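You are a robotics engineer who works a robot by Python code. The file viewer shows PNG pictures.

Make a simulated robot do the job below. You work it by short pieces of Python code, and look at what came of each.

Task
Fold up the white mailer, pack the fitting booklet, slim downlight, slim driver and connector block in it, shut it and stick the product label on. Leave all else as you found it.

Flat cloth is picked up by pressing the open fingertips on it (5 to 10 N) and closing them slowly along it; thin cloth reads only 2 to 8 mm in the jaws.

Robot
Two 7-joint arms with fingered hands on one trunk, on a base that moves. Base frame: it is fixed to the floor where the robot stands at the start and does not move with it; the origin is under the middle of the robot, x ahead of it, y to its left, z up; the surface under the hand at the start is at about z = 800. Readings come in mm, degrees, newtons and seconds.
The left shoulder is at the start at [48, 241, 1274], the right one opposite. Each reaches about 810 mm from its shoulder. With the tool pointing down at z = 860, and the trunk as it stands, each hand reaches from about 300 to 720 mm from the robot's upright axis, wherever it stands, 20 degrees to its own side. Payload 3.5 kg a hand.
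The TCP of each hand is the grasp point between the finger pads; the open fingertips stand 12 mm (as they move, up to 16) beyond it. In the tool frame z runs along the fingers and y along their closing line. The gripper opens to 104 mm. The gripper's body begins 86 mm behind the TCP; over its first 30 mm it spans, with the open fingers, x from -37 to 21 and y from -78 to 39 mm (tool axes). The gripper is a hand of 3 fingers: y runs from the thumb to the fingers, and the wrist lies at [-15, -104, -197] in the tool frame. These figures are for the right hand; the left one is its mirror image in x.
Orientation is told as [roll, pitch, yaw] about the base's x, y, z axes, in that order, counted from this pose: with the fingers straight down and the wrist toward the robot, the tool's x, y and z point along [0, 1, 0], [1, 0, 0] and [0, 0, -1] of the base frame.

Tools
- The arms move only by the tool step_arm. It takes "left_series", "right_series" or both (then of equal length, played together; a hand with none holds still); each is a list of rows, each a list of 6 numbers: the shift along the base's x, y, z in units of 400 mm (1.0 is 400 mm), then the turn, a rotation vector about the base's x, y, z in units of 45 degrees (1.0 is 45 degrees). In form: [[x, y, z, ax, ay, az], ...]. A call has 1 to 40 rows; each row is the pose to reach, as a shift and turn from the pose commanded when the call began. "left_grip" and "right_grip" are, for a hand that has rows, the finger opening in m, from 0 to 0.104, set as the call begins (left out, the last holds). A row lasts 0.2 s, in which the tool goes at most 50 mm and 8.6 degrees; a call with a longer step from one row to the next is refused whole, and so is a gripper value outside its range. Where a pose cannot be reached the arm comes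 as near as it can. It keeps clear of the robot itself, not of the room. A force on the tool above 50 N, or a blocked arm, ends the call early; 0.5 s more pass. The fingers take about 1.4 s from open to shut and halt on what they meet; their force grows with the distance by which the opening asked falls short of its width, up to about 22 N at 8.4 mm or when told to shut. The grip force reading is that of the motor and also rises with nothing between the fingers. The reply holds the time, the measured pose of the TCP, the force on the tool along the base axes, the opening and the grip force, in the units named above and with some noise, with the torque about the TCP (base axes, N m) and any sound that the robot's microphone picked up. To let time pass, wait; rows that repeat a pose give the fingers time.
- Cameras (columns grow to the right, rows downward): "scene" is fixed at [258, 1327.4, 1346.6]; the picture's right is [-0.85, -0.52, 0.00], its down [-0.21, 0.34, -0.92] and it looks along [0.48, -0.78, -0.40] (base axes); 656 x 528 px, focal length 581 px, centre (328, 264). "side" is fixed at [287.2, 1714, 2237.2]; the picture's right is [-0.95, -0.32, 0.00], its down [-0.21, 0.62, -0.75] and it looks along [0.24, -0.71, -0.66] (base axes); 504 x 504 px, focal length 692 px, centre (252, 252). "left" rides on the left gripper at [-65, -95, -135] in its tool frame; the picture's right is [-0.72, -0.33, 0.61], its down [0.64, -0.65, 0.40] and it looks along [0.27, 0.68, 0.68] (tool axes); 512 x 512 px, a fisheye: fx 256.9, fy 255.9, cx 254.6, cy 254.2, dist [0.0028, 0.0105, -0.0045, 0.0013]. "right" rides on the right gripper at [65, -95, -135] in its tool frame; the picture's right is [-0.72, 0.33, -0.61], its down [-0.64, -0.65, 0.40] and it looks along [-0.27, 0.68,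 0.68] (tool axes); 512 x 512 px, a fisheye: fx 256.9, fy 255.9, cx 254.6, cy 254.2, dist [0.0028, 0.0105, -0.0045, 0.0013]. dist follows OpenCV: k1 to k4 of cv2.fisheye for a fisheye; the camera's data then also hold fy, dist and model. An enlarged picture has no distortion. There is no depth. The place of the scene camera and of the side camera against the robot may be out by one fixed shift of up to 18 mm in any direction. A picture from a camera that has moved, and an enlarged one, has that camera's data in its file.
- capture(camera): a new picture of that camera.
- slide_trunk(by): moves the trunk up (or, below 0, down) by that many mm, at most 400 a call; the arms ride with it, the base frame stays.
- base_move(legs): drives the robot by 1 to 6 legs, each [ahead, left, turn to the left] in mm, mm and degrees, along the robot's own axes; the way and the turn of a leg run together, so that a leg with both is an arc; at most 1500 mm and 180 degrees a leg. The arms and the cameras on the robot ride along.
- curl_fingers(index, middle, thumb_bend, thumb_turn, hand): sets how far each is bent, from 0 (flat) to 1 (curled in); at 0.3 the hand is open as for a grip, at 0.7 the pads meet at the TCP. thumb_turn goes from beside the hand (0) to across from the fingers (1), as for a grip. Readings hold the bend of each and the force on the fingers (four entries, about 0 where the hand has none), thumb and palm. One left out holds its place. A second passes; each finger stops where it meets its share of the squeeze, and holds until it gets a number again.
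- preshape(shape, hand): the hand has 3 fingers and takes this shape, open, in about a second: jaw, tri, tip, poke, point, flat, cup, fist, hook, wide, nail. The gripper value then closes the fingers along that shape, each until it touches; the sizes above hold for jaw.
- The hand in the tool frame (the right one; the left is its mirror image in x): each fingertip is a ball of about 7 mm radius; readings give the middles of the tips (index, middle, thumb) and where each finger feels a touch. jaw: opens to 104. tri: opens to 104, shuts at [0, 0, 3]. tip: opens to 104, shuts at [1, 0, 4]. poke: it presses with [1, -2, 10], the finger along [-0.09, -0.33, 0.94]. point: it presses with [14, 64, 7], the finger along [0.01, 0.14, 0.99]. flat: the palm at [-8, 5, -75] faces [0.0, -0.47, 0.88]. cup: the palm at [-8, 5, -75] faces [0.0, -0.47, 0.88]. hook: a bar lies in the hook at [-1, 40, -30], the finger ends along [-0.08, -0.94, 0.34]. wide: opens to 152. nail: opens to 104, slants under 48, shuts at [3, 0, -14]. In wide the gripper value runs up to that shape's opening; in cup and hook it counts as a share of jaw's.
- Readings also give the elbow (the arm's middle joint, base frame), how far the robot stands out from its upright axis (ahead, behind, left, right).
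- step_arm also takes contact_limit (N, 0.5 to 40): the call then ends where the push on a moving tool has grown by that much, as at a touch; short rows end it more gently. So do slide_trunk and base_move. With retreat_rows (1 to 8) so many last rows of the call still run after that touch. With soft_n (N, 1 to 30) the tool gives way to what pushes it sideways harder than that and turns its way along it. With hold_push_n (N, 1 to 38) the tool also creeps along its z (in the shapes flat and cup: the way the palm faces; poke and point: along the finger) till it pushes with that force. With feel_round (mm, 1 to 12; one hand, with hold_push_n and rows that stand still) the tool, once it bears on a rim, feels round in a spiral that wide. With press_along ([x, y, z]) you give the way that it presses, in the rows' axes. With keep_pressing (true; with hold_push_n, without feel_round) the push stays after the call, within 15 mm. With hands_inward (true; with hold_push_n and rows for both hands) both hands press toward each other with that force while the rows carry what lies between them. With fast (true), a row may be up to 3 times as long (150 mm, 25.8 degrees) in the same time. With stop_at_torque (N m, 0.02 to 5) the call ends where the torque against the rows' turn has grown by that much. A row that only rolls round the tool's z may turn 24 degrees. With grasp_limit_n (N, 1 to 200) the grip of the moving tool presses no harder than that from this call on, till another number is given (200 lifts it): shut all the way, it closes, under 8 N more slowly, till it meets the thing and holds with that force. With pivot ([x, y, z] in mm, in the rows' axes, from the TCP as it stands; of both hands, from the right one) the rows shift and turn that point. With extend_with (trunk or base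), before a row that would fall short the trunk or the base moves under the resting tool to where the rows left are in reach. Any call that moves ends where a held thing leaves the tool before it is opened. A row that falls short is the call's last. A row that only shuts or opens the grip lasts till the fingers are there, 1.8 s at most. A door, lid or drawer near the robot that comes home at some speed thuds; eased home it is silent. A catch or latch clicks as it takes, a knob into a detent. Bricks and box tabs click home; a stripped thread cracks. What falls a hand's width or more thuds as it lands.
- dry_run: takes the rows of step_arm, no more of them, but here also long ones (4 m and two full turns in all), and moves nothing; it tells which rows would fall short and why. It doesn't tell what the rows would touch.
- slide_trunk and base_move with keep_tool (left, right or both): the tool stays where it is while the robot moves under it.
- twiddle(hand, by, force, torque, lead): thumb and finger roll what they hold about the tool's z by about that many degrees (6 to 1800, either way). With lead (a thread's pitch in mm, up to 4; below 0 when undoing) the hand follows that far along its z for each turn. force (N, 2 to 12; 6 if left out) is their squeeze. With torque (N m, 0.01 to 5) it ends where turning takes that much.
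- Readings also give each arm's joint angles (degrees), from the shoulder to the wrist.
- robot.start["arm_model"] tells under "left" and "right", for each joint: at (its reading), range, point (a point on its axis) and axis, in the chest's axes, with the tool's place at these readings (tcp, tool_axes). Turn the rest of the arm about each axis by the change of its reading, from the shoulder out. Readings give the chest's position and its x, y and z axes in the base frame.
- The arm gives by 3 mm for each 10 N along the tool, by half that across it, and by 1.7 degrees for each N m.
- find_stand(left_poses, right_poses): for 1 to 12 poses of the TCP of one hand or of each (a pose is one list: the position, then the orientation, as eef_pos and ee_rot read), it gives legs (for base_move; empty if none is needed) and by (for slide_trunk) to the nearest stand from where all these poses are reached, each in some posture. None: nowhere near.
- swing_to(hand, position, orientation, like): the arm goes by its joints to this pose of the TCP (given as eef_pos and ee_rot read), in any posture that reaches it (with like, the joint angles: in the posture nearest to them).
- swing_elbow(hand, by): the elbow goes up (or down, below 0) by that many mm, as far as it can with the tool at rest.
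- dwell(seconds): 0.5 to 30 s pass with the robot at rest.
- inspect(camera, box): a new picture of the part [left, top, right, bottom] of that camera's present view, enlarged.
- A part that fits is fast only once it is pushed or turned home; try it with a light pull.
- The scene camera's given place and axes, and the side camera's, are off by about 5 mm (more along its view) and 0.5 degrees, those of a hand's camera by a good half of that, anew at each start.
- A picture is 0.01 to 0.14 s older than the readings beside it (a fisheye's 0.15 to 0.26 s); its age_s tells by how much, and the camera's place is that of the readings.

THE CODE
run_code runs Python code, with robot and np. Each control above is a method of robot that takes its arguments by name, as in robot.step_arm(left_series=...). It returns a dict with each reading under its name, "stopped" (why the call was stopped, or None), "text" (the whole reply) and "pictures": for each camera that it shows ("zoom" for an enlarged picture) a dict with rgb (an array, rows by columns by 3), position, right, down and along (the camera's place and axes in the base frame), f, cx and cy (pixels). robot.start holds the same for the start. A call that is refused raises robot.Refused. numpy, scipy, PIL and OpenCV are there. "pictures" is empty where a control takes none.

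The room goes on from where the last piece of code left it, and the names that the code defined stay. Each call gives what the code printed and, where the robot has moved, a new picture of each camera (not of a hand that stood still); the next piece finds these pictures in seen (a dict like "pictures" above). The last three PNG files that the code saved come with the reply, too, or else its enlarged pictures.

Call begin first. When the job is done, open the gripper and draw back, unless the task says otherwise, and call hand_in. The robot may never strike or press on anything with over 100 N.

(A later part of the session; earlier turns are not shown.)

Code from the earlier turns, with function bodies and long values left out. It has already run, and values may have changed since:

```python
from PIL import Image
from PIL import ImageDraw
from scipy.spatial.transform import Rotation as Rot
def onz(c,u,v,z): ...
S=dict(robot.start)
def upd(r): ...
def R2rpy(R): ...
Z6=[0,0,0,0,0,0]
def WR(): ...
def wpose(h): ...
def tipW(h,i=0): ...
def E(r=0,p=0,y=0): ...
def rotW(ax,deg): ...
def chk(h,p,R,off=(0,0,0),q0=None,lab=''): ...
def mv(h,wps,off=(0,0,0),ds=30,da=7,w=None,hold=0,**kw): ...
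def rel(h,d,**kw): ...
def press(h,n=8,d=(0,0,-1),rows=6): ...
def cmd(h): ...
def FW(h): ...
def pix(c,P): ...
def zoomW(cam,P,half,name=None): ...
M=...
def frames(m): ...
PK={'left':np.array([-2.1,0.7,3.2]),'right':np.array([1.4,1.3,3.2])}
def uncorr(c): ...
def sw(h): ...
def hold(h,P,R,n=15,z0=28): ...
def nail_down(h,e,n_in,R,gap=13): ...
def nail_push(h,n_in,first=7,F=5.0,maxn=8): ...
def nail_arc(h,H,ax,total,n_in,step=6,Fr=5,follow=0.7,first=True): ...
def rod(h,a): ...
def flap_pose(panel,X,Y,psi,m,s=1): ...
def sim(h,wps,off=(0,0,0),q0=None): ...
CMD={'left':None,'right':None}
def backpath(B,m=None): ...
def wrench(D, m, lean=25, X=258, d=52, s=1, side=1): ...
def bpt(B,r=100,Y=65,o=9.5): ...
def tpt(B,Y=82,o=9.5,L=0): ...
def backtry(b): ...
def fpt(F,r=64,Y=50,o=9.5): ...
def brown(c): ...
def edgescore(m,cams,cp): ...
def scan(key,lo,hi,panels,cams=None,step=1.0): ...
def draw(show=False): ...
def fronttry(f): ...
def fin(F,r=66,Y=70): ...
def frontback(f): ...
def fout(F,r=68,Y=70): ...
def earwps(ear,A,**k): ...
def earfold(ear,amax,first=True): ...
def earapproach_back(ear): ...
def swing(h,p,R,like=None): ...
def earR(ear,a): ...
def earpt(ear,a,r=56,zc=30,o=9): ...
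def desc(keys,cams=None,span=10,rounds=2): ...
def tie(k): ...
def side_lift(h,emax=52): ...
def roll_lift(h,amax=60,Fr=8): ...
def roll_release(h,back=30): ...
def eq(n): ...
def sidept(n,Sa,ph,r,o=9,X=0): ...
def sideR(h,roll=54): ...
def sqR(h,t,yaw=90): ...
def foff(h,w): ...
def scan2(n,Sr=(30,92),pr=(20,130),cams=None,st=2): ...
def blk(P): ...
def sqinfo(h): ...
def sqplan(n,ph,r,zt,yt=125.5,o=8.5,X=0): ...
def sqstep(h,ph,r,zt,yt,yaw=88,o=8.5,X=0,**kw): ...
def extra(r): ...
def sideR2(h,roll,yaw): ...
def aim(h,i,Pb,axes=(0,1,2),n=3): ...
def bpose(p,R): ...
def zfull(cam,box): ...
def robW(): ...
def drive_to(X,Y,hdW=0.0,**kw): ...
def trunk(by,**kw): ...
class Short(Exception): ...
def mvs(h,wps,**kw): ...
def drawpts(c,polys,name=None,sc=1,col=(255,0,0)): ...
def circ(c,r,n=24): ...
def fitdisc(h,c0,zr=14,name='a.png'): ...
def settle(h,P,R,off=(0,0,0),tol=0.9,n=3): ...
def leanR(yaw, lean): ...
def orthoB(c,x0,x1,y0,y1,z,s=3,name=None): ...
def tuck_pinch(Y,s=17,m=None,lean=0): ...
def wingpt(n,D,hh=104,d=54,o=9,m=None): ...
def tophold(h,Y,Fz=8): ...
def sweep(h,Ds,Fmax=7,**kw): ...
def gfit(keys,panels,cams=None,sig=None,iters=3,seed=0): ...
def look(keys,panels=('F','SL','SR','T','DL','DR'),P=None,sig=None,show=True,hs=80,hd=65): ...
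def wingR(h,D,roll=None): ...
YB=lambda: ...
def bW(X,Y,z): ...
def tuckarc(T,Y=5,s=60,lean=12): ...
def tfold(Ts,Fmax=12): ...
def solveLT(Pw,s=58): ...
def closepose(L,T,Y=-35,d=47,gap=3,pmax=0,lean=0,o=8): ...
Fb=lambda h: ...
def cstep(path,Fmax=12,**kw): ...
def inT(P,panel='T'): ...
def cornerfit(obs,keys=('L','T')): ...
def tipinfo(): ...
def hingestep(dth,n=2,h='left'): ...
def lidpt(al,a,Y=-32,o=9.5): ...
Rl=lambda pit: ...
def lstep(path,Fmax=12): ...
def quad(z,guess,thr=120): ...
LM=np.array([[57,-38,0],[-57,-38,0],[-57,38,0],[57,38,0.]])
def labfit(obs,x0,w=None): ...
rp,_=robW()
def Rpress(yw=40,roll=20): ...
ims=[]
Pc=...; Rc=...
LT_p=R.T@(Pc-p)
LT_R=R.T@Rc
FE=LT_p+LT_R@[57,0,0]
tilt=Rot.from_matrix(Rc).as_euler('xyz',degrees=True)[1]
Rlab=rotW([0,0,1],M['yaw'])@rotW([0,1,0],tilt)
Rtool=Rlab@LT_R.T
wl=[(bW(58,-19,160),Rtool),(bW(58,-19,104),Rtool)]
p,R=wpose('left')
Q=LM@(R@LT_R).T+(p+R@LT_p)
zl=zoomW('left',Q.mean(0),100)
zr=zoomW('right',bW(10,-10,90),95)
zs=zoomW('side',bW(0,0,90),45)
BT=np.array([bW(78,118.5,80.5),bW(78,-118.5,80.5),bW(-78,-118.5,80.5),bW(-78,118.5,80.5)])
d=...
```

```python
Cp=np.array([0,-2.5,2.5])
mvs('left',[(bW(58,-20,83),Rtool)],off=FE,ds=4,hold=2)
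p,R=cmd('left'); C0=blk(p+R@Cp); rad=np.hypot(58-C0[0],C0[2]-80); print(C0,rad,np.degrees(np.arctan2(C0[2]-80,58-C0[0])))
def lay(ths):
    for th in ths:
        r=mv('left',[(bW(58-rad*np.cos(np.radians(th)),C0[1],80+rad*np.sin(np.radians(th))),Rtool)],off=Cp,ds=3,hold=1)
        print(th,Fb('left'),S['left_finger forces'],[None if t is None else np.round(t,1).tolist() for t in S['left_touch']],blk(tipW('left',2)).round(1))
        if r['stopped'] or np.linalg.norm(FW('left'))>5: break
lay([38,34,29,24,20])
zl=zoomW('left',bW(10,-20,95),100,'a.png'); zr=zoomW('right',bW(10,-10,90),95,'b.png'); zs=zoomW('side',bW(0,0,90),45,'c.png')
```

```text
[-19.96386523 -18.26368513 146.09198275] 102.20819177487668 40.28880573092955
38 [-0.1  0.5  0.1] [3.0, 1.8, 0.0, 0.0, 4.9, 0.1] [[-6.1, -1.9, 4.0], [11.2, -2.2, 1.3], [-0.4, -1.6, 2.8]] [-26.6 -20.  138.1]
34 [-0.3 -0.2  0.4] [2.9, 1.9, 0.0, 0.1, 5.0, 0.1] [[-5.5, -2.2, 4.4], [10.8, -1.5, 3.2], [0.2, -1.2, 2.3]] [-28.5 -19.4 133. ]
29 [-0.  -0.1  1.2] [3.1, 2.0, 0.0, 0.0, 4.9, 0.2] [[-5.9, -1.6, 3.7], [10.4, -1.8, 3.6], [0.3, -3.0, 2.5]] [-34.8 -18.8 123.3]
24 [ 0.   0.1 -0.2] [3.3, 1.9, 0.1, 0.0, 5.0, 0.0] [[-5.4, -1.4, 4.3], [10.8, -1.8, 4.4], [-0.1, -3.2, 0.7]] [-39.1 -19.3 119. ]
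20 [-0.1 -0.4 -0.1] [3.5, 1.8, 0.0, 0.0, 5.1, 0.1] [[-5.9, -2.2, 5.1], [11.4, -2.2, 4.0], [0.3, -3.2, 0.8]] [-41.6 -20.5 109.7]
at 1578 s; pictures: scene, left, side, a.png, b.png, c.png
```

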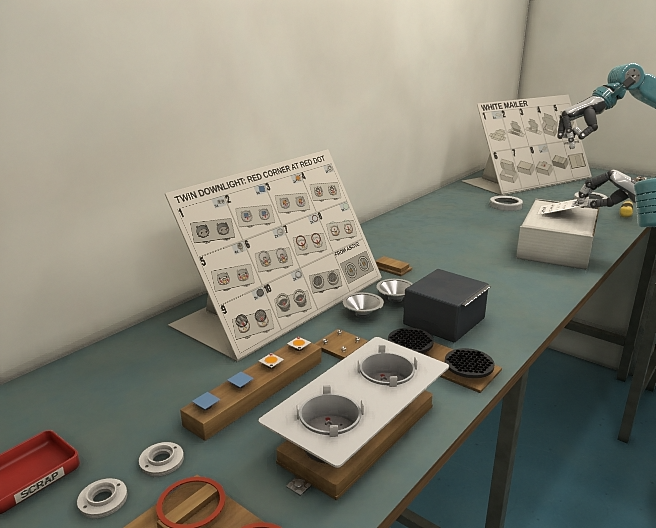

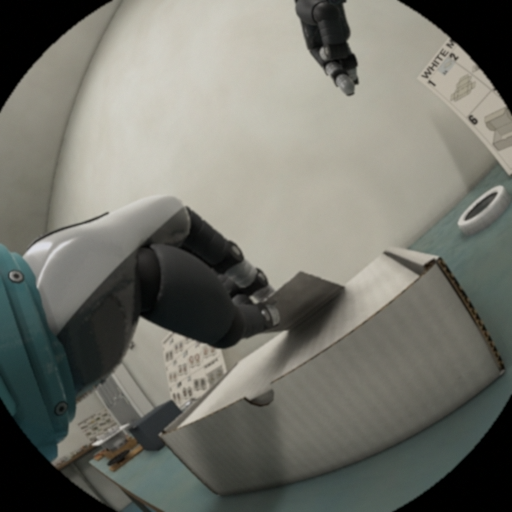

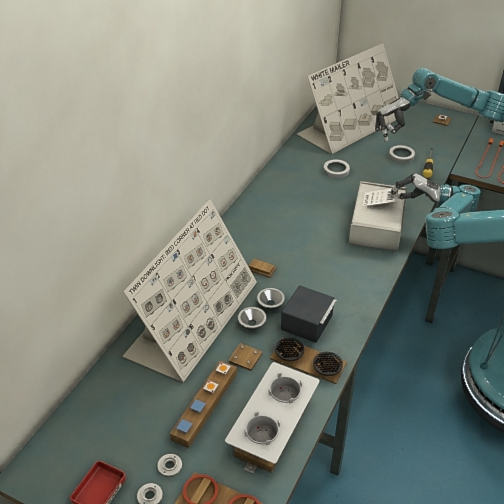

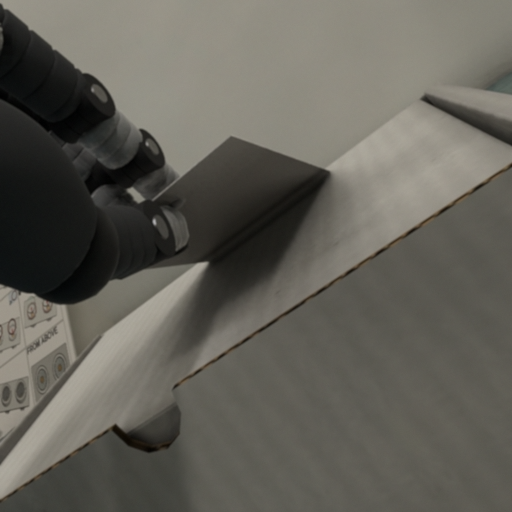

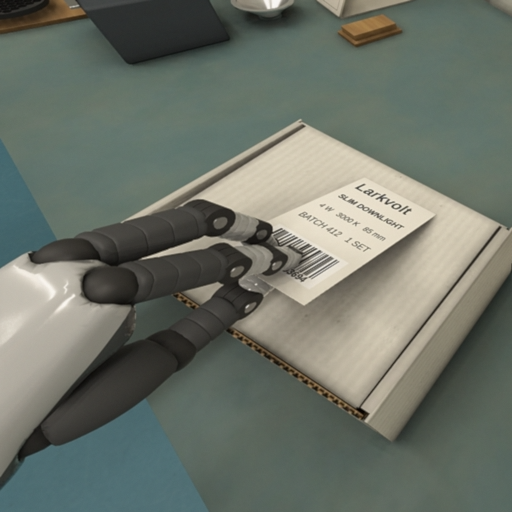

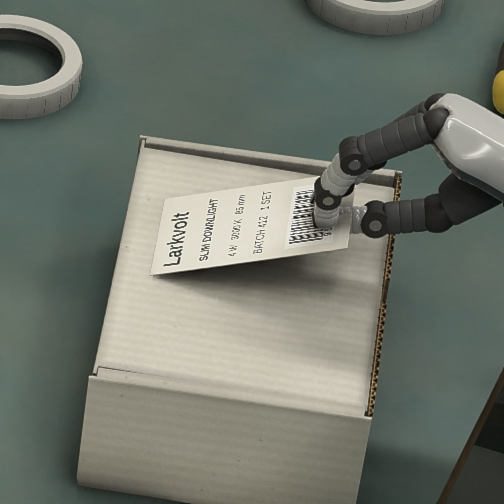

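```python
print('side',[blk(onz(zs,*u,79.5)).round(1) for u in [(163,197),(150,274)]],'box',[blk(onz(zs,*u,80.5)).round(1) for u in [(140,135),(402,171),(372,417),(90,376)]])
print('right',[blk(onz(zr,*u,79.5)).round(1) for u in [(436,215),(363,177)]],'box',[blk(onz(zr,*u,80.5)).round(1) for u in [(302,120),(366,420)]])
lay([17,14.5,12.5,11.3])
zl=zoomW('left',bW(-30,-20,90),80,'a.png'); zr=zoomW('right',bW(10,-10,90),95,'b.png'); zs=zoomW('scene',bW(-10,-20,90),32,'c.png')
```

```text
side [array([ 56.9, -59.9,  79.5]), array([55.9, 16.1, 79.5])] box [array([  77.2, -117.7,   80.5]), array([ -77.9, -117.9,   80.5]), array([-77. , 117.3,  80.5]), array([ 77.7, 118.1,  80.5])]
right [array([ 55.5, -55.1,  79.5]), array([55.3, 22.8, 79.5])] box [array([ 77.6, 119.2,  80.5]), array([ -78.4, -115.9,   80.5])]
17 [ 1.7 -0.1  1.1] [3.6, 1.9, 0.0, 0.0, 5.1, 0.1] [[-6.1, -1.8, 4.8], [11.3, -2.6, 4.3], [-0.5, -2.8, 1.5]] [-45.7 -19.2 105.2]
14.5 [-1.7  0.1  0.3] [3.9, 1.8, 0.1, 0.0, 5.4, 0.0] [[-5.6, -1.4, 6.7], [11.8, -1.7, 5.0], [0.1, -3.7, -0.3]] [-45.1 -19.8  99.2]
12.5 [-0.3  0.5  0.6] [3.9, 2.4, 0.0, 0.0, 5.7, 0.0] [[-6.8, -1.0, 5.9], [12.3, -1.4, 6.4], [0.1, -4.8, -0.8]] [-45.7 -18.5  96. ]
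11.3 [-0.3 -0.2  1.3] [4.0, 2.8, 0.0, 0.0, 6.0, 0.0] [[-6.1, -0.8, 6.5], [13.7, -1.6, 6.5], [-0.5, -5.0, -1.7]] [-44.6 -18.8  93. ]
at 1580 s; pictures: scene, left, side, a.png, b.png, c.png
```

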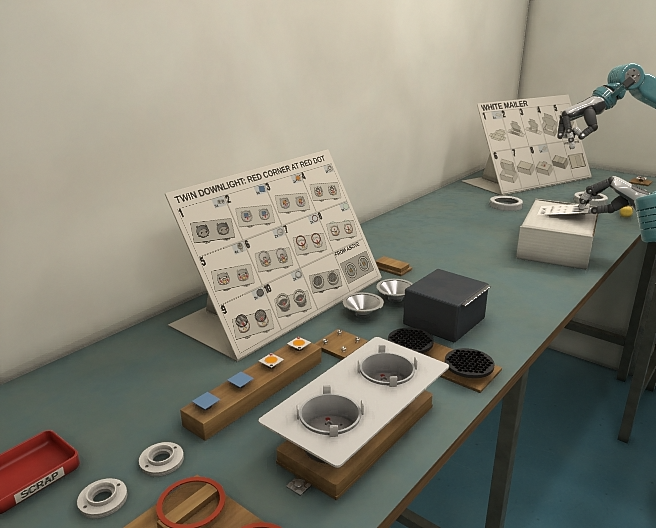

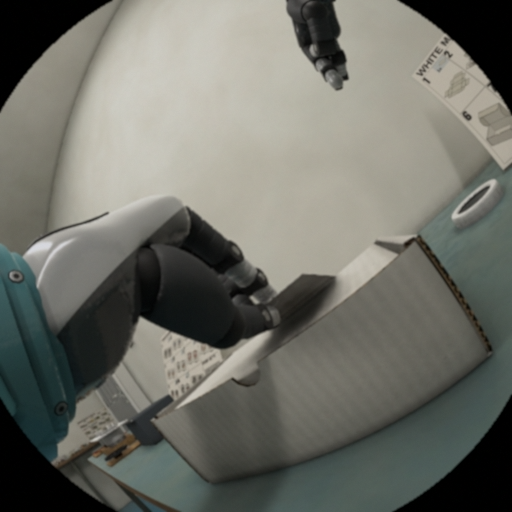

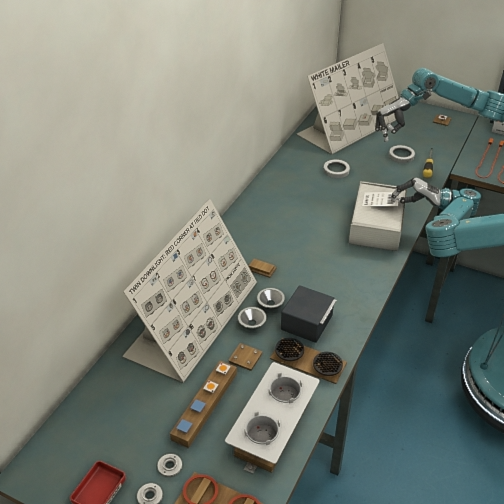

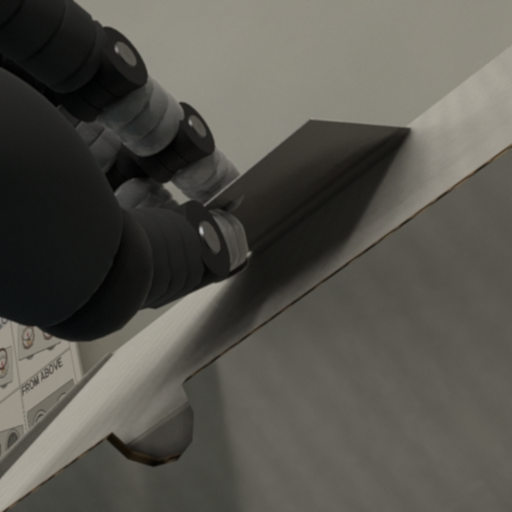

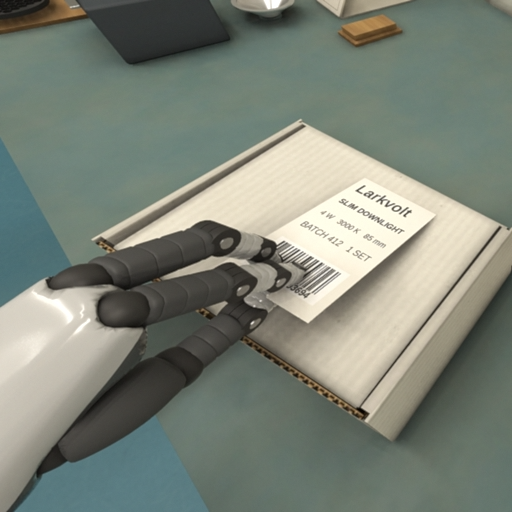

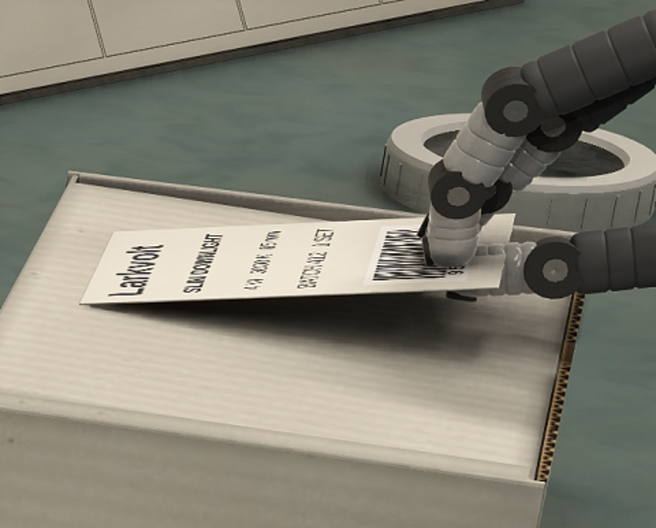

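```python
Rp=Rpress(10,35); IX=np.array(S['right_fingertips'][0]); print(S['right_fingertips'])
wr=[(bW(50,-90,160),Rp),(bW(46,-19,120),Rp),(bW(45,-19,95),Rp)]
sim('right',wr,IX)
CMD['right']=None
mvs('right',wr[:2],off=IX,ds=15); mvs('right',wr[2:],off=IX,ds=6,hold=2); print(blk(tipW('right',0)).round(1),blk(tipW('left',2)).round(1))
for k in range(10):
    rel('right',[0,0,-1.5],hold=2); print(blk(tipW('right',0)).round(1),S['right_finger forces'],S['left_finger forces'])
    if max(S['right_finger forces'])>0.8: break
zs=zoomW('scene',bW(-10,-20,100),36,'c.png'); zl=zoomW('left',bW(0,-20,100),90,'a.png')
```

```text
[[1.9, -0.1, 2.5], [-9.0, -4.5, -47.0], [5.6, -2.7, -41.3]]
[ -5. -99. 160.] [35.  0. 23.] err 0.0 0.0 q [ 94.   5. -57.  46.  83. -61.  19.] elb [-292. -387.  255.] wr [ -51. -258.  314.]
[-25. -30. 120.] [35.  0. 23.] err 0.0 0.0 q [ 91.  -2. -61.  46.  78. -55.  25.] elb [-296. -351.  235.] wr [ -71. -190.  274.]
[-26. -31.  95.] [35.  0. 23.] err 0.0 0.0 q [ 88.  -1. -61.  45.  77. -53.  24.] elb [-299. -351.  222.] wr [ -72. -190.  249.]
[ 45.  -18.   94.4] [-44.3 -18.5  93.8]
[ 44.8 -18.2  93.4] [0.1, 0.0, 0.1, 0.0, 0.0, 0.0] [4.0, 1.8, 0.0, 0.0, 5.3, 0.0]
[ 45.1 -18.3  92. ] [0.0, 0.1, 0.1, 0.0, 0.1, 0.0] [3.9, 1.8, 0.1, 0.1, 5.3, 0.0]
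[ 44.7 -18.3  91.5] [1.6, 0.0, 0.0, 0.1, 0.1, 0.0] [4.0, 1.8, 0.0, 0.0, 5.3, 0.1]
at 1588 s; pictures: scene, right, side, c.png, a.png
```

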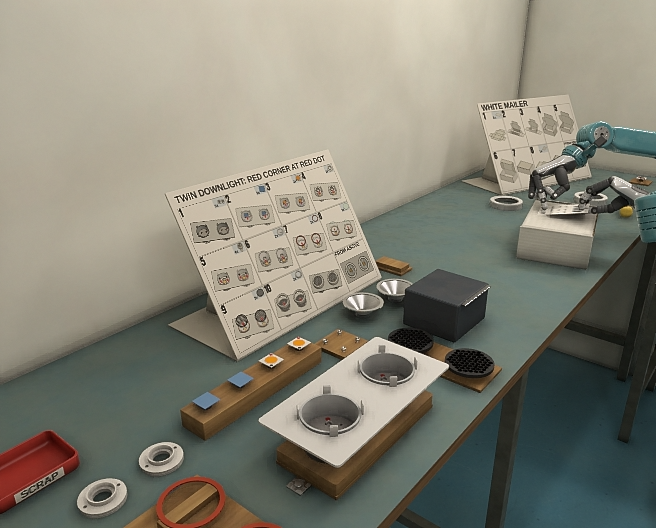

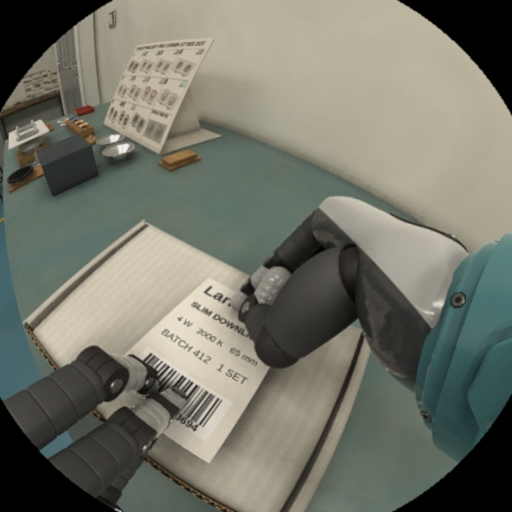

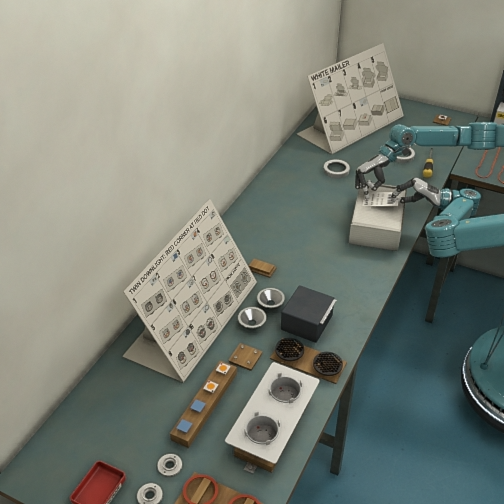

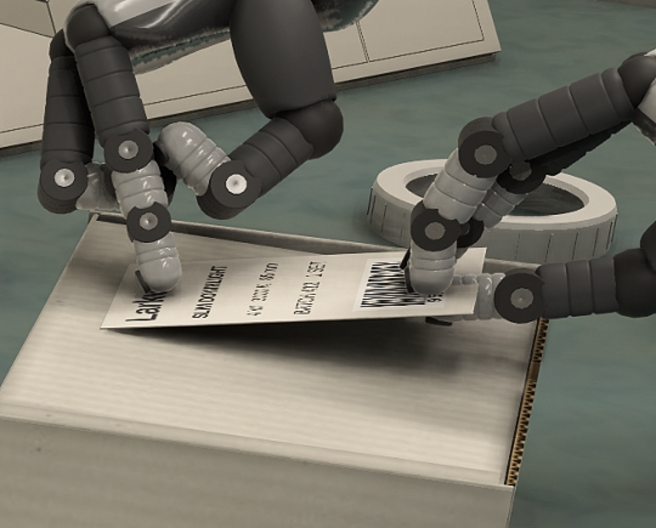

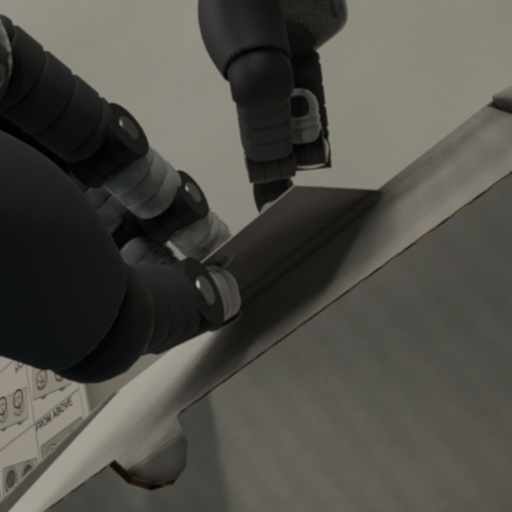

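```python
press('right',2.5,rows=5); print(S['right_finger forces'],blk(tipW('right',0)).round(1),S['left_fingertips'])
r=rel('left',[0,0,1.5],w=9,hold=4); print(S['left_finger forces'],blk(tipW('left',2)).round(1),blk(tipW('left',0)).round(1),S['right_finger forces'])
ex=frames(M)['floor'][:3,0]
for k in range(7):
    r=rel('left',-ex*4+[0,0,0.3],ds=2,hold=1)
    print(Fb('left'),S['left_finger forces'],blk(tipW('left',2)).round(1),'R',S['right_finger forces'][0],blk(tipW('right',0)).round(1))
    if np.linalg.norm(FW('left'))>6: break
zs=zoomW('scene',bW(-10,-20,100),36,'c.png')
```

```text
[2.5, 0.0, 0.0, 0.0, 0.0, 0.0] [ 44.6 -18.3  91. ] [[-5.8, 3.8, 4.1], [10.8, 4.3, 1.6], [0.0, -9.0, 3.5]]
[0.0, 0.0, 0.1, 0.1, 0.2, 0.0] [-49.5 -18.3  89.6] [-34.5 -24.2 107.9] [2.5, 0.0, 0.0, 0.1, 0.0, 0.0]
[ 0.7 -0.3 -0.5] [0.0, 0.0, 0.0, 0.1, 0.1, 0.0] [-52. -20.  92.] R 1.0 [ 44.1 -18.4  90.9]
[ 0.3  1.  -0.2] [0.1, 0.0, 0.1, 0.1, 0.1, 0.0] [-56.3 -19.   92.4] R 1.8 [ 43.3 -17.9  90.5]
[-0.4 -0.7 -0.1] [0.0, 0.0, 0.0, 0.1, 0.3, 0.1] [-60.9 -20.2  91.7] R 4.3 [ 44.6 -17.2  91.8]
[-0.4 -0.9  0.3] [0.0, 0.1, 0.0, 0.0, 0.3, 0.0] [-65.6 -18.5  93.6] R 0.9 [ 43.4 -19.   90.1]
[-0.4 -0.3 -0.2] [0.0, 0.1, 0.0, 0.0, 0.0, 0.0] [-69.6 -17.8  93. ] R 2.4 [ 42.8 -17.6  88.1]
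[0.3 0.1 0.5] [0.0, 0.0, 0.1, 0.0, 0.0, 0.0] [-72.  -20.1  93.8] R 2.6 [ 42.6 -17.8  88.3]
[ 0.4 -0.2  0.2] [0.1, 0.0, 0.0, 0.0, 0.0, 0.0] [-76.9 -18.6  92.6] R 3.7 [ 43.2 -17.9  90. ]
at 1599 s; pictures: scene, left, side, c.png
```

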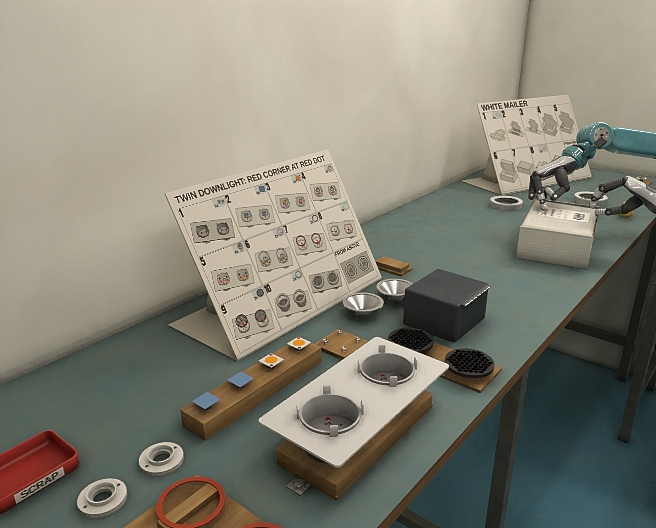

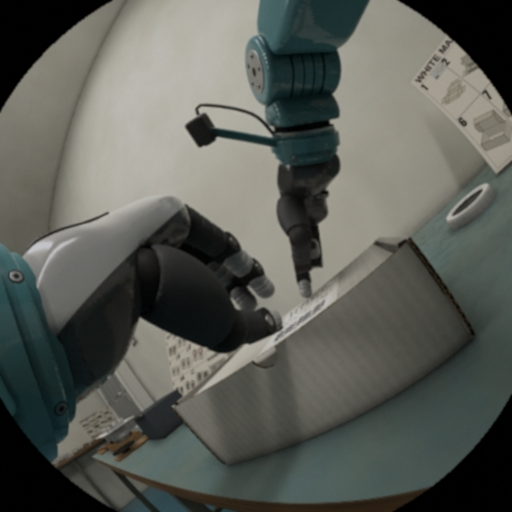

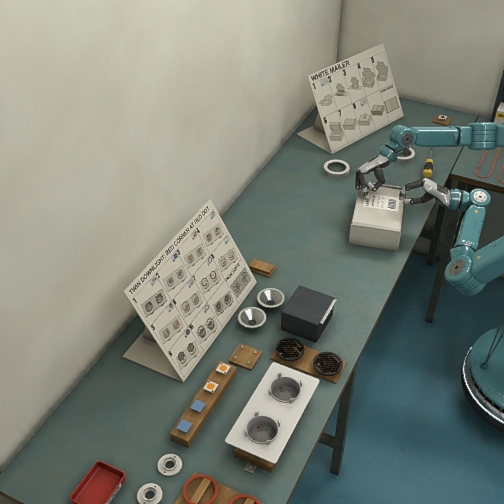

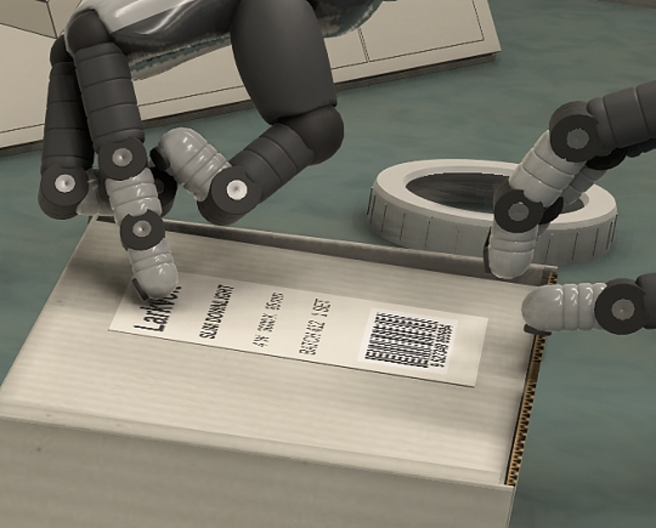

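```python
CMD['left']=None
p,R=cmd('left')
wl=[(p+[-5,0,25],R),(p+[0,60,90],E(0,-40,10)),(np.array([-150,190,220.]),E(0,-15,5))]
sim('left',wl); mvs('left',wl,ds=20,w=50)
CMD['right']=None
rel('right',[0,0,12],ds=4,hold=1); rel('right',[0,-60,50],ds=15)
zs=zoomW('side',bW(0,0,80),42); zc=zoomW('scene',bW(0,0,80),42,'b.png'); zl=zoomW('left',bW(0,0,80),100)
orthoB(zs,-100,100,-135,135,79,3,'a.png'); orthoB(zl,-100,100,-135,135,79,3,'c.png')
```

```text
[-145.  -57.  131.] [  1. -56.  15.] err 0.0 0.0 q [  54.   17.  -72.  122.  -51. -102.   66.] elb [-393.  160.   68.] wr [-363. -104.  154.]
[-140.    3.  196.] [ -0. -40.  10.] err 0.0 0.0 q [  60.   24.  -48.  136.  -14. -106.   52.] elb [-371.  202.  109.] wr [-347.  -18.  280.]
[-150.  190.  220.] [  0. -15.   5.] err 0.0 0.0 q [  58.   39.   -2.  125.   37. -110.   26.] elb [-407.  288.  142.] wr [-303.  192.  384.]
at 1606 s; pictures: scene, right, left, side, b.png, a.png, c.png
```

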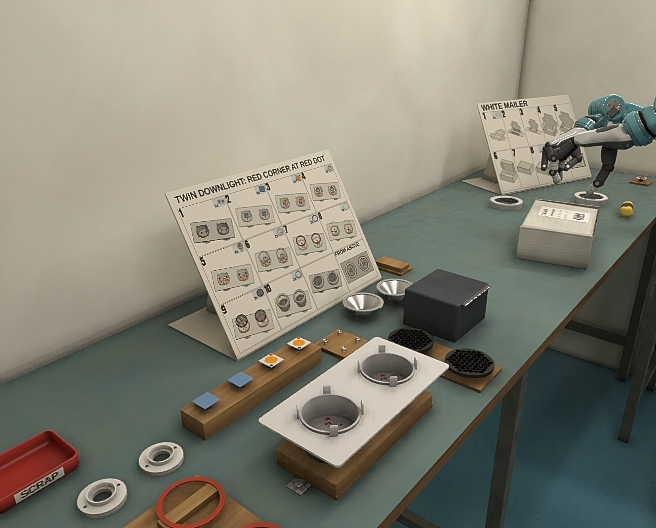

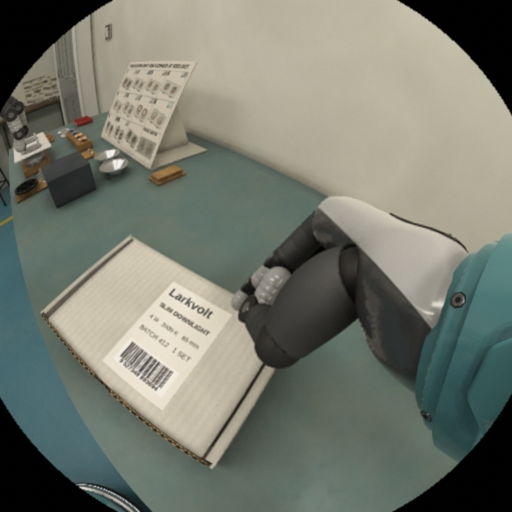

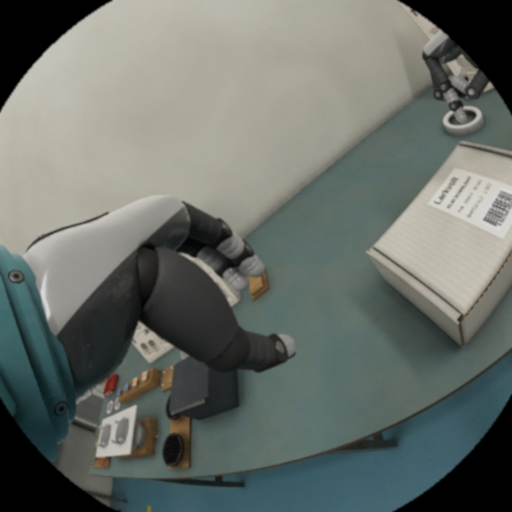

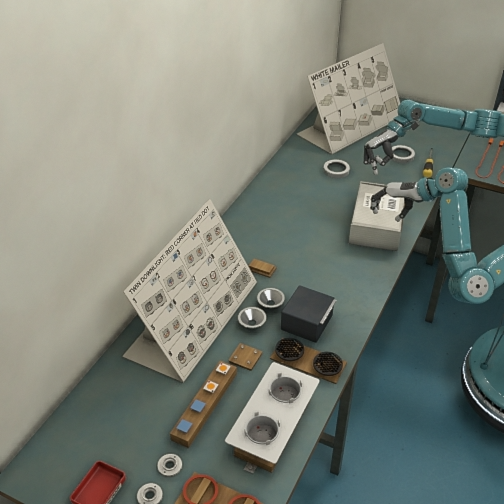

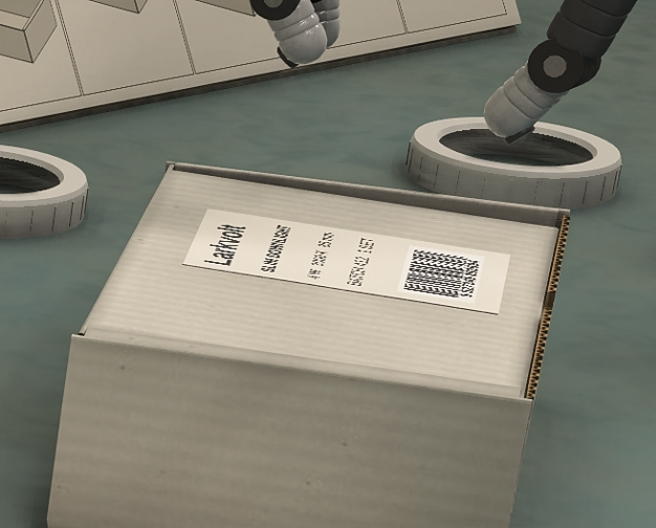

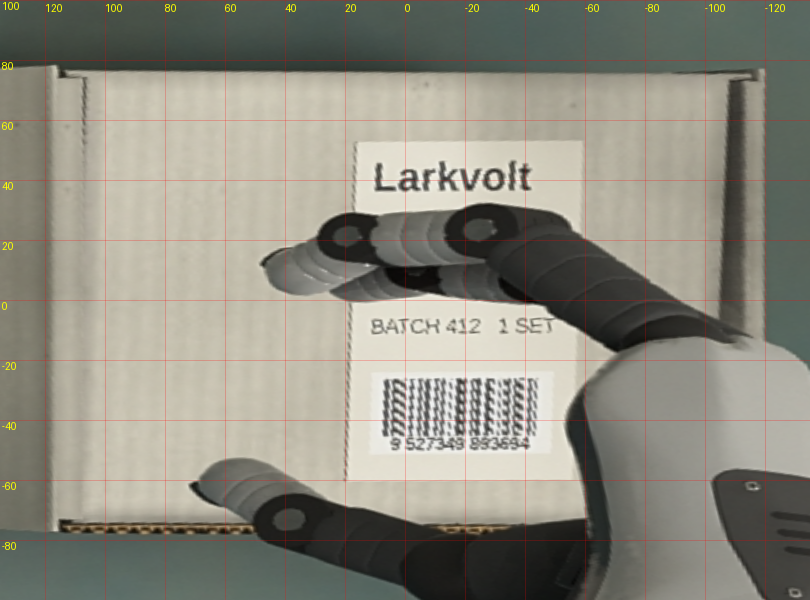

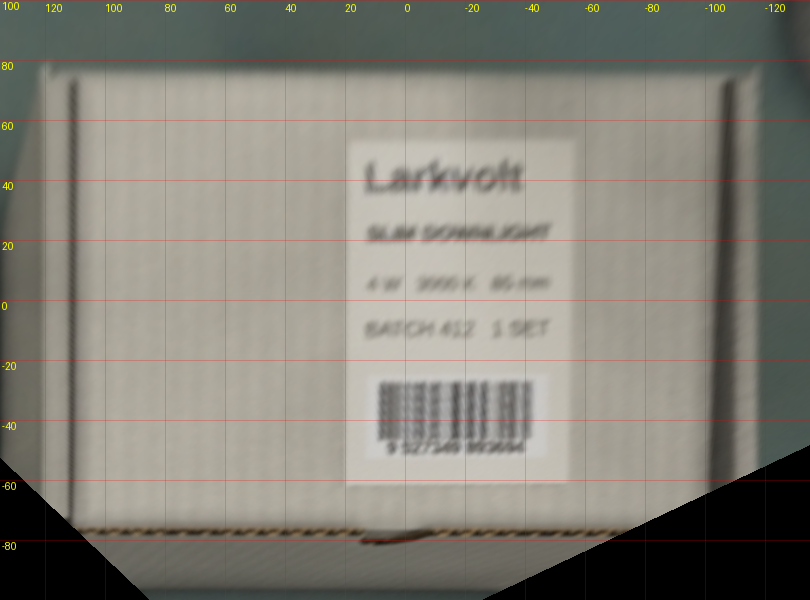

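```python
Rp=Rpress(0,25)
def dab(X,Y,N=8,t=5):
    mvs('right',[(bW(X,Y,98),Rp)],off=IX,ds=20)
    mvs('right',[(bW(X,Y,90.5),Rp)],off=IX,ds=5,hold=1)
    for k in range(10):
        rel('right',[0,0,-1.8],hold=2)
        f=S['right_finger forces'][0]
        if f>N-1.2 or np.linalg.norm(FW('right'))>N+3: break
    rel('right',[0,0,0],hold=t)
    print((X,Y),'f',S['right_finger forces'],Fb('right'),blk(tipW('right',0)).round(1))
    p,R=cmd('right'); mvs('right',[(bW(X,Y,100),Rp)],off=IX,ds=6)
mvs('right',[(bW(-3,-20,120),Rp)],off=IX,ds=20)
dab(-3,-20,9,8)
for X,Y in [(40,-20),(42,6),(-3,6),(-48,6),(-48,-20),(-48,-46),(-3,-46),(42,-46)]: dab(X,Y,8,3)
rel('right',[0,-70,60],ds=15)
zc=zoomW('scene',bW(0,0,80),42,'b.png'); zr=zoomW('right',bW(0,-10,80),130); orthoB(zr,-100,100,-135,135,79,3,'c.png')
```

```text
(-3, -20) f [9.7, 0.0, 0.1, 0.0, 0.1, 0.0] [0.3 0.2 9.4] [ -2.4 -18.3  88.3]
(40, -20) f [9.0, 0.0, 0.0, 0.0, 0.1, 0.0] [1.1 0.1 9.6] [ 43.4 -18.4  87.9]
(42, 6) f [8.2, 0.0, 0.0, 0.0, 0.1, 0.0] [-1.1  0.3  8.7] [41.3  6.1 88.8]
(-3, 6) f [8.7, 0.0, 0.0, 0.0, 0.0, 0.0] [-1.   0.9  8. ] [-0.4  5.9 86.7]
(-48, 6) f [7.0, 0.1, 0.0, 0.0, 0.1, 0.0] [-1.8 -0.3  7.8] [-49.5   8.3  85.7]
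(-48, -20) f [8.5, 0.0, 0.0, 0.0, 0.0, 0.0] [-0.6 -1.1  8.3] [-45.8 -20.   86.4]
(-48, -46) f [9.7, 0.0, 0.1, 0.1, 0.1, 0.0] [-0.9 -2.  10.6] [-45.8 -45.8  85.4]
(-3, -46) f [8.5, 0.1, 0.1, 0.0, 0.0, 0.0] [-0.9  0.1  8.3] [ -1.3 -47.1  87.6]
(42, -46) f [9.0, 0.0, 0.1, 0.1, 0.1, 0.1] [-1.8 -0.4  9.8] [ 41.5 -46.6  87.4]
at 1679 s; pictures: scene, right, side, b.png, c.png
```

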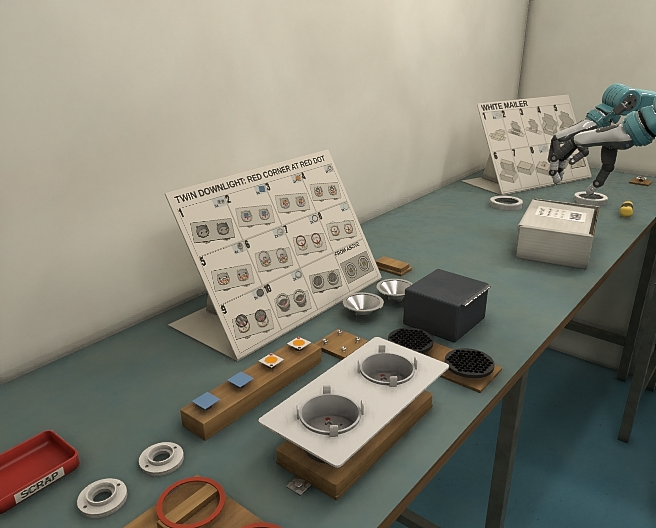

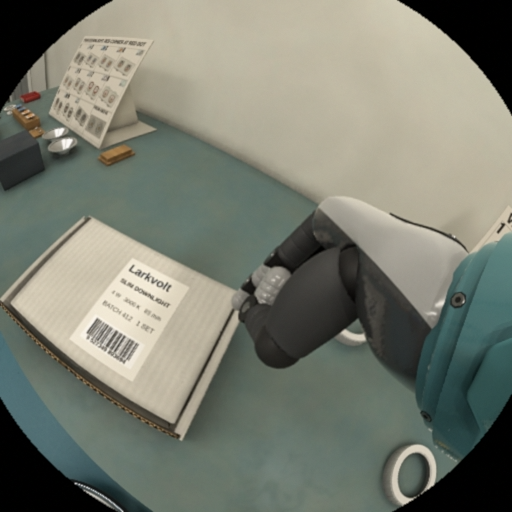

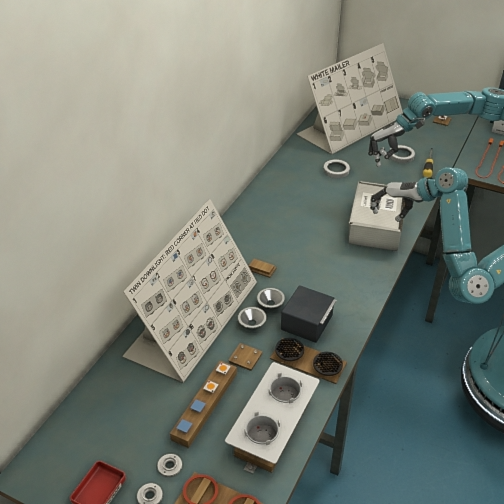

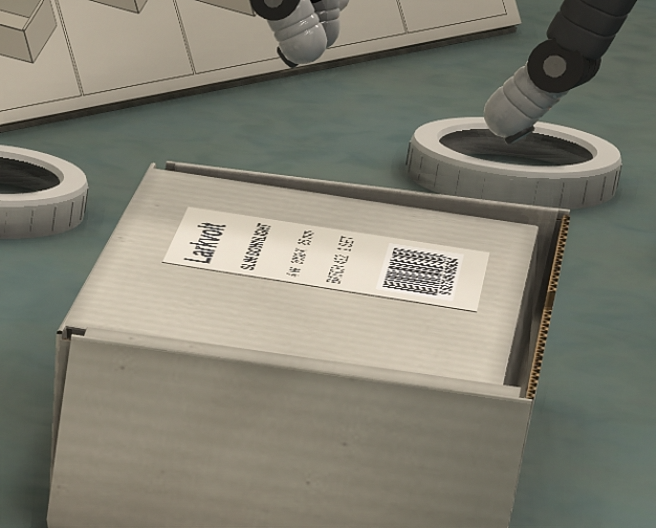

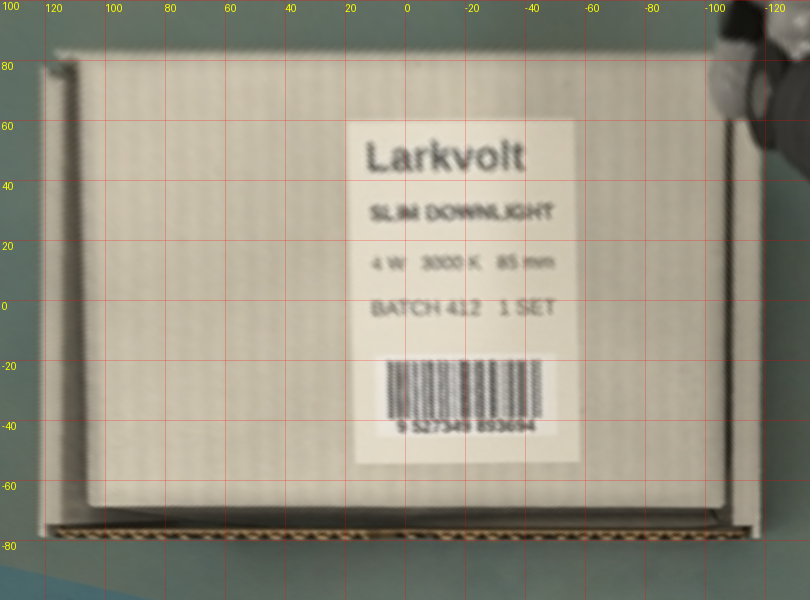

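```python
p_view,R_view=cmd('right')
Rq=rotW(YB(),-22)@Rpress(0,15)
chk('right',bW(0,-20,90),Rq,IX)
mvs('right',[(bW(3,-20,125),Rq),(bW(3,-20,94),Rq)],off=IX,ds=15,hold=2)
for k in range(10):
    rel('right',[0,0,-1.2],hold=2)
    if S['right_finger forces'][0]>1.2: break
print(S['right_finger forces'],S['right_touch'],blk(tipW('right',0)).round(1))
ey=frames(M)['floor'][:3,1]
for k in range(3):
    rel('right',ey*3.5,ds=2,hold=4); print(Fb('right'),S.get('right_mean force'),S['right_finger forces'][0],blk(tipW('right',0)).round(1))
rel('right',[0,0,14],ds=5)
mvs('right',[(p_view,R_view)],ds=15,hold=2)
zc=zoomW('scene',bW(0,0,80),42,'b.png'); zr=zoomW('right',bW(0,-10,80),130); orthoB(zr,-100,100,-135,135,79,3,'c.png')
```

```text
right err 0.0 0.0 q [ 87.  11. -82.  91.  22. -60.  80.] elbow [-302. -413.  211.] wrist [-217. -147.  226.]
[2.4, 0.0, 0.0, 0.0, 0.0, 0.0] [[-3.1, 0.7, 7.8], None, None] [  4.2 -20.3  85.6]
[-0.4 -1.3  2.3] [-0.05, -0.94, 2.87] 2.5 [  2.3 -15.8  85.4]
[-1.  -1.3  4.5] [-0.04, -1.2, 3.65] 4.2 [  3.9 -12.9  85. ]
[ 0.7 -1.6  4.5] [-0.11, -1.04, 4.36] 4.6 [  3.3 -10.   85.8]
at 1695 s; pictures: scene, right, side, b.png, c.png
```

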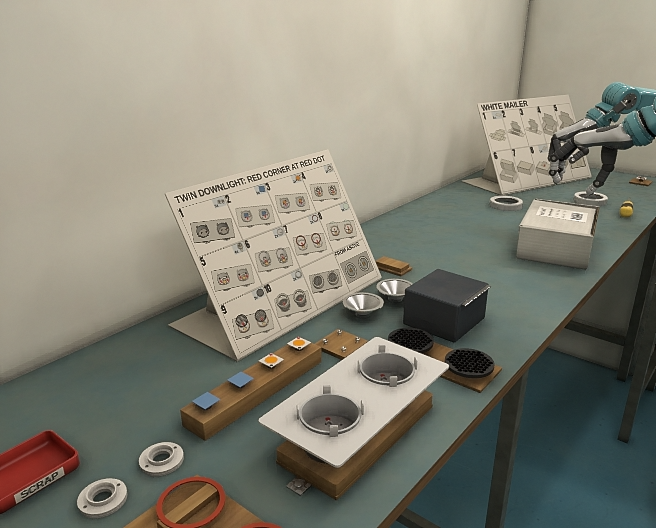

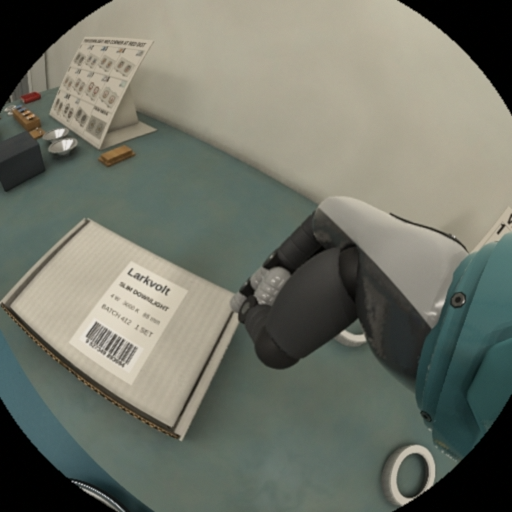

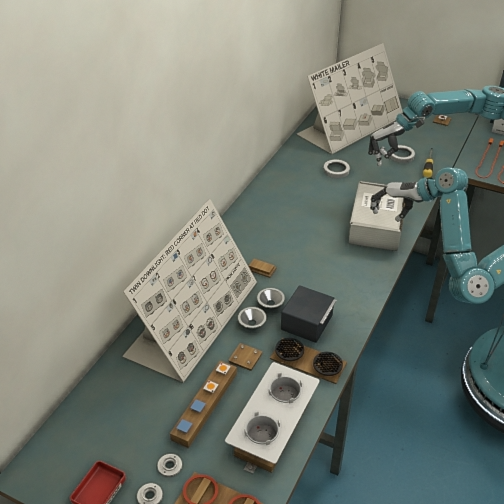

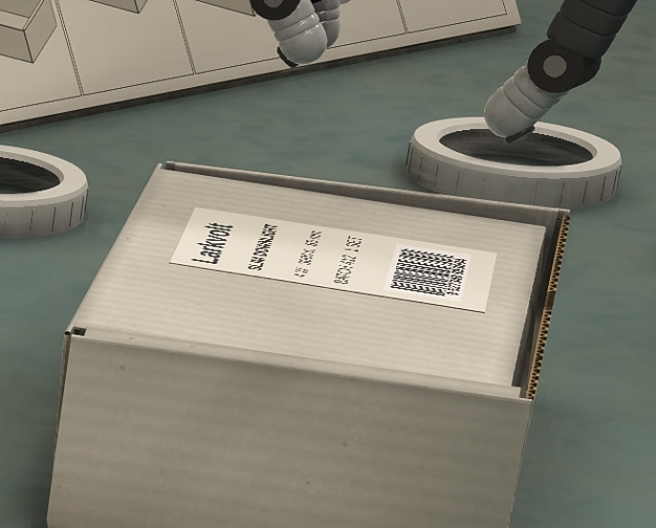

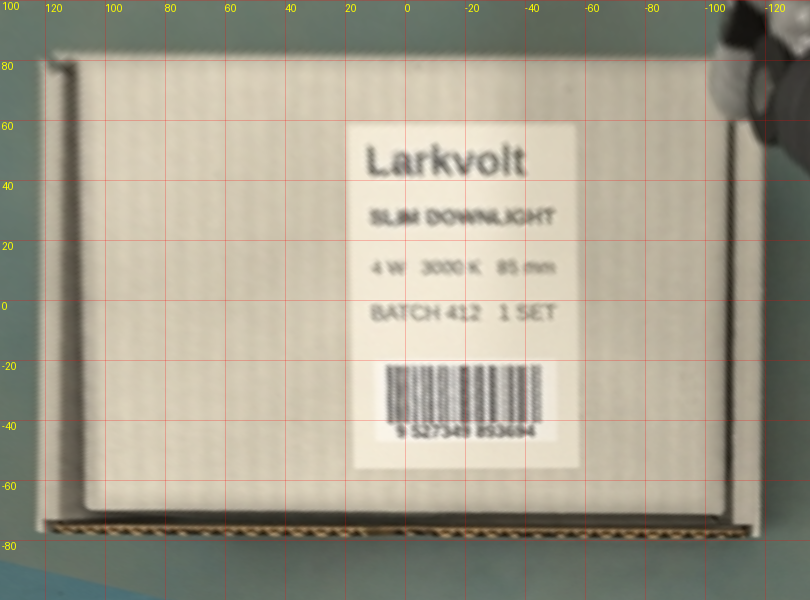

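```python
Rq=rotW(YB(),-10)@Rpress(0,20)
def stroke(X0,Y0,X1,Y1,N=6):
    mvs('right',[(bW(X0,Y0,102),Rq)],off=IX,ds=20)
    mvs('right',[(bW(X0,Y0,91),Rq)],off=IX,ds=5,hold=1)
    upd(robot.step_arm(right_series=[Z6]*7,hold_push_n=N,press_along=list(WR()@np.array([0,0,-1.])))); CMD['right']=None
    a=blk(tipW('right',0)); d=frames(M)['floor'][:3,:3]@np.array([X1-a[0],Y1-a[1],-0.02*abs(X1-X0)*np.sign(X0-X1)])
    r=rel('right',d,ds=5,hold=1,hold_push_n=N,press_along=list(WR()@np.array([0,0,-1.])))
    print(a.round(1),'->',blk(tipW('right',0)).round(1),S['right_finger forces'],Fb('right'))
    CMD['right']=None; rel('right',[0,0,15],ds=6)
mvs('right',[(bW(60,-40,125),Rq)],off=IX,ds=20)
stroke(69,-20,35,-20,6)
mvs('right',[(p_view,R_view)],ds=15,hold=2)
zc=zoomW('scene',bW(0,0,80),42,'b.png'); zr=zoomW('right',bW(0,-10,80),130); orthoB(zr,-100,100,-135,135,79,3,'c.png')
```

```text
[ 66.6 -19.2  87.8] -> [ 39.2 -21.1  88.8] [9.1, 0.0, 0.0, 0.0, 0.0, 0.0] [ 4.2 -0.8  6.7]
at 1705 s; pictures: scene, side, b.png, c.png
```

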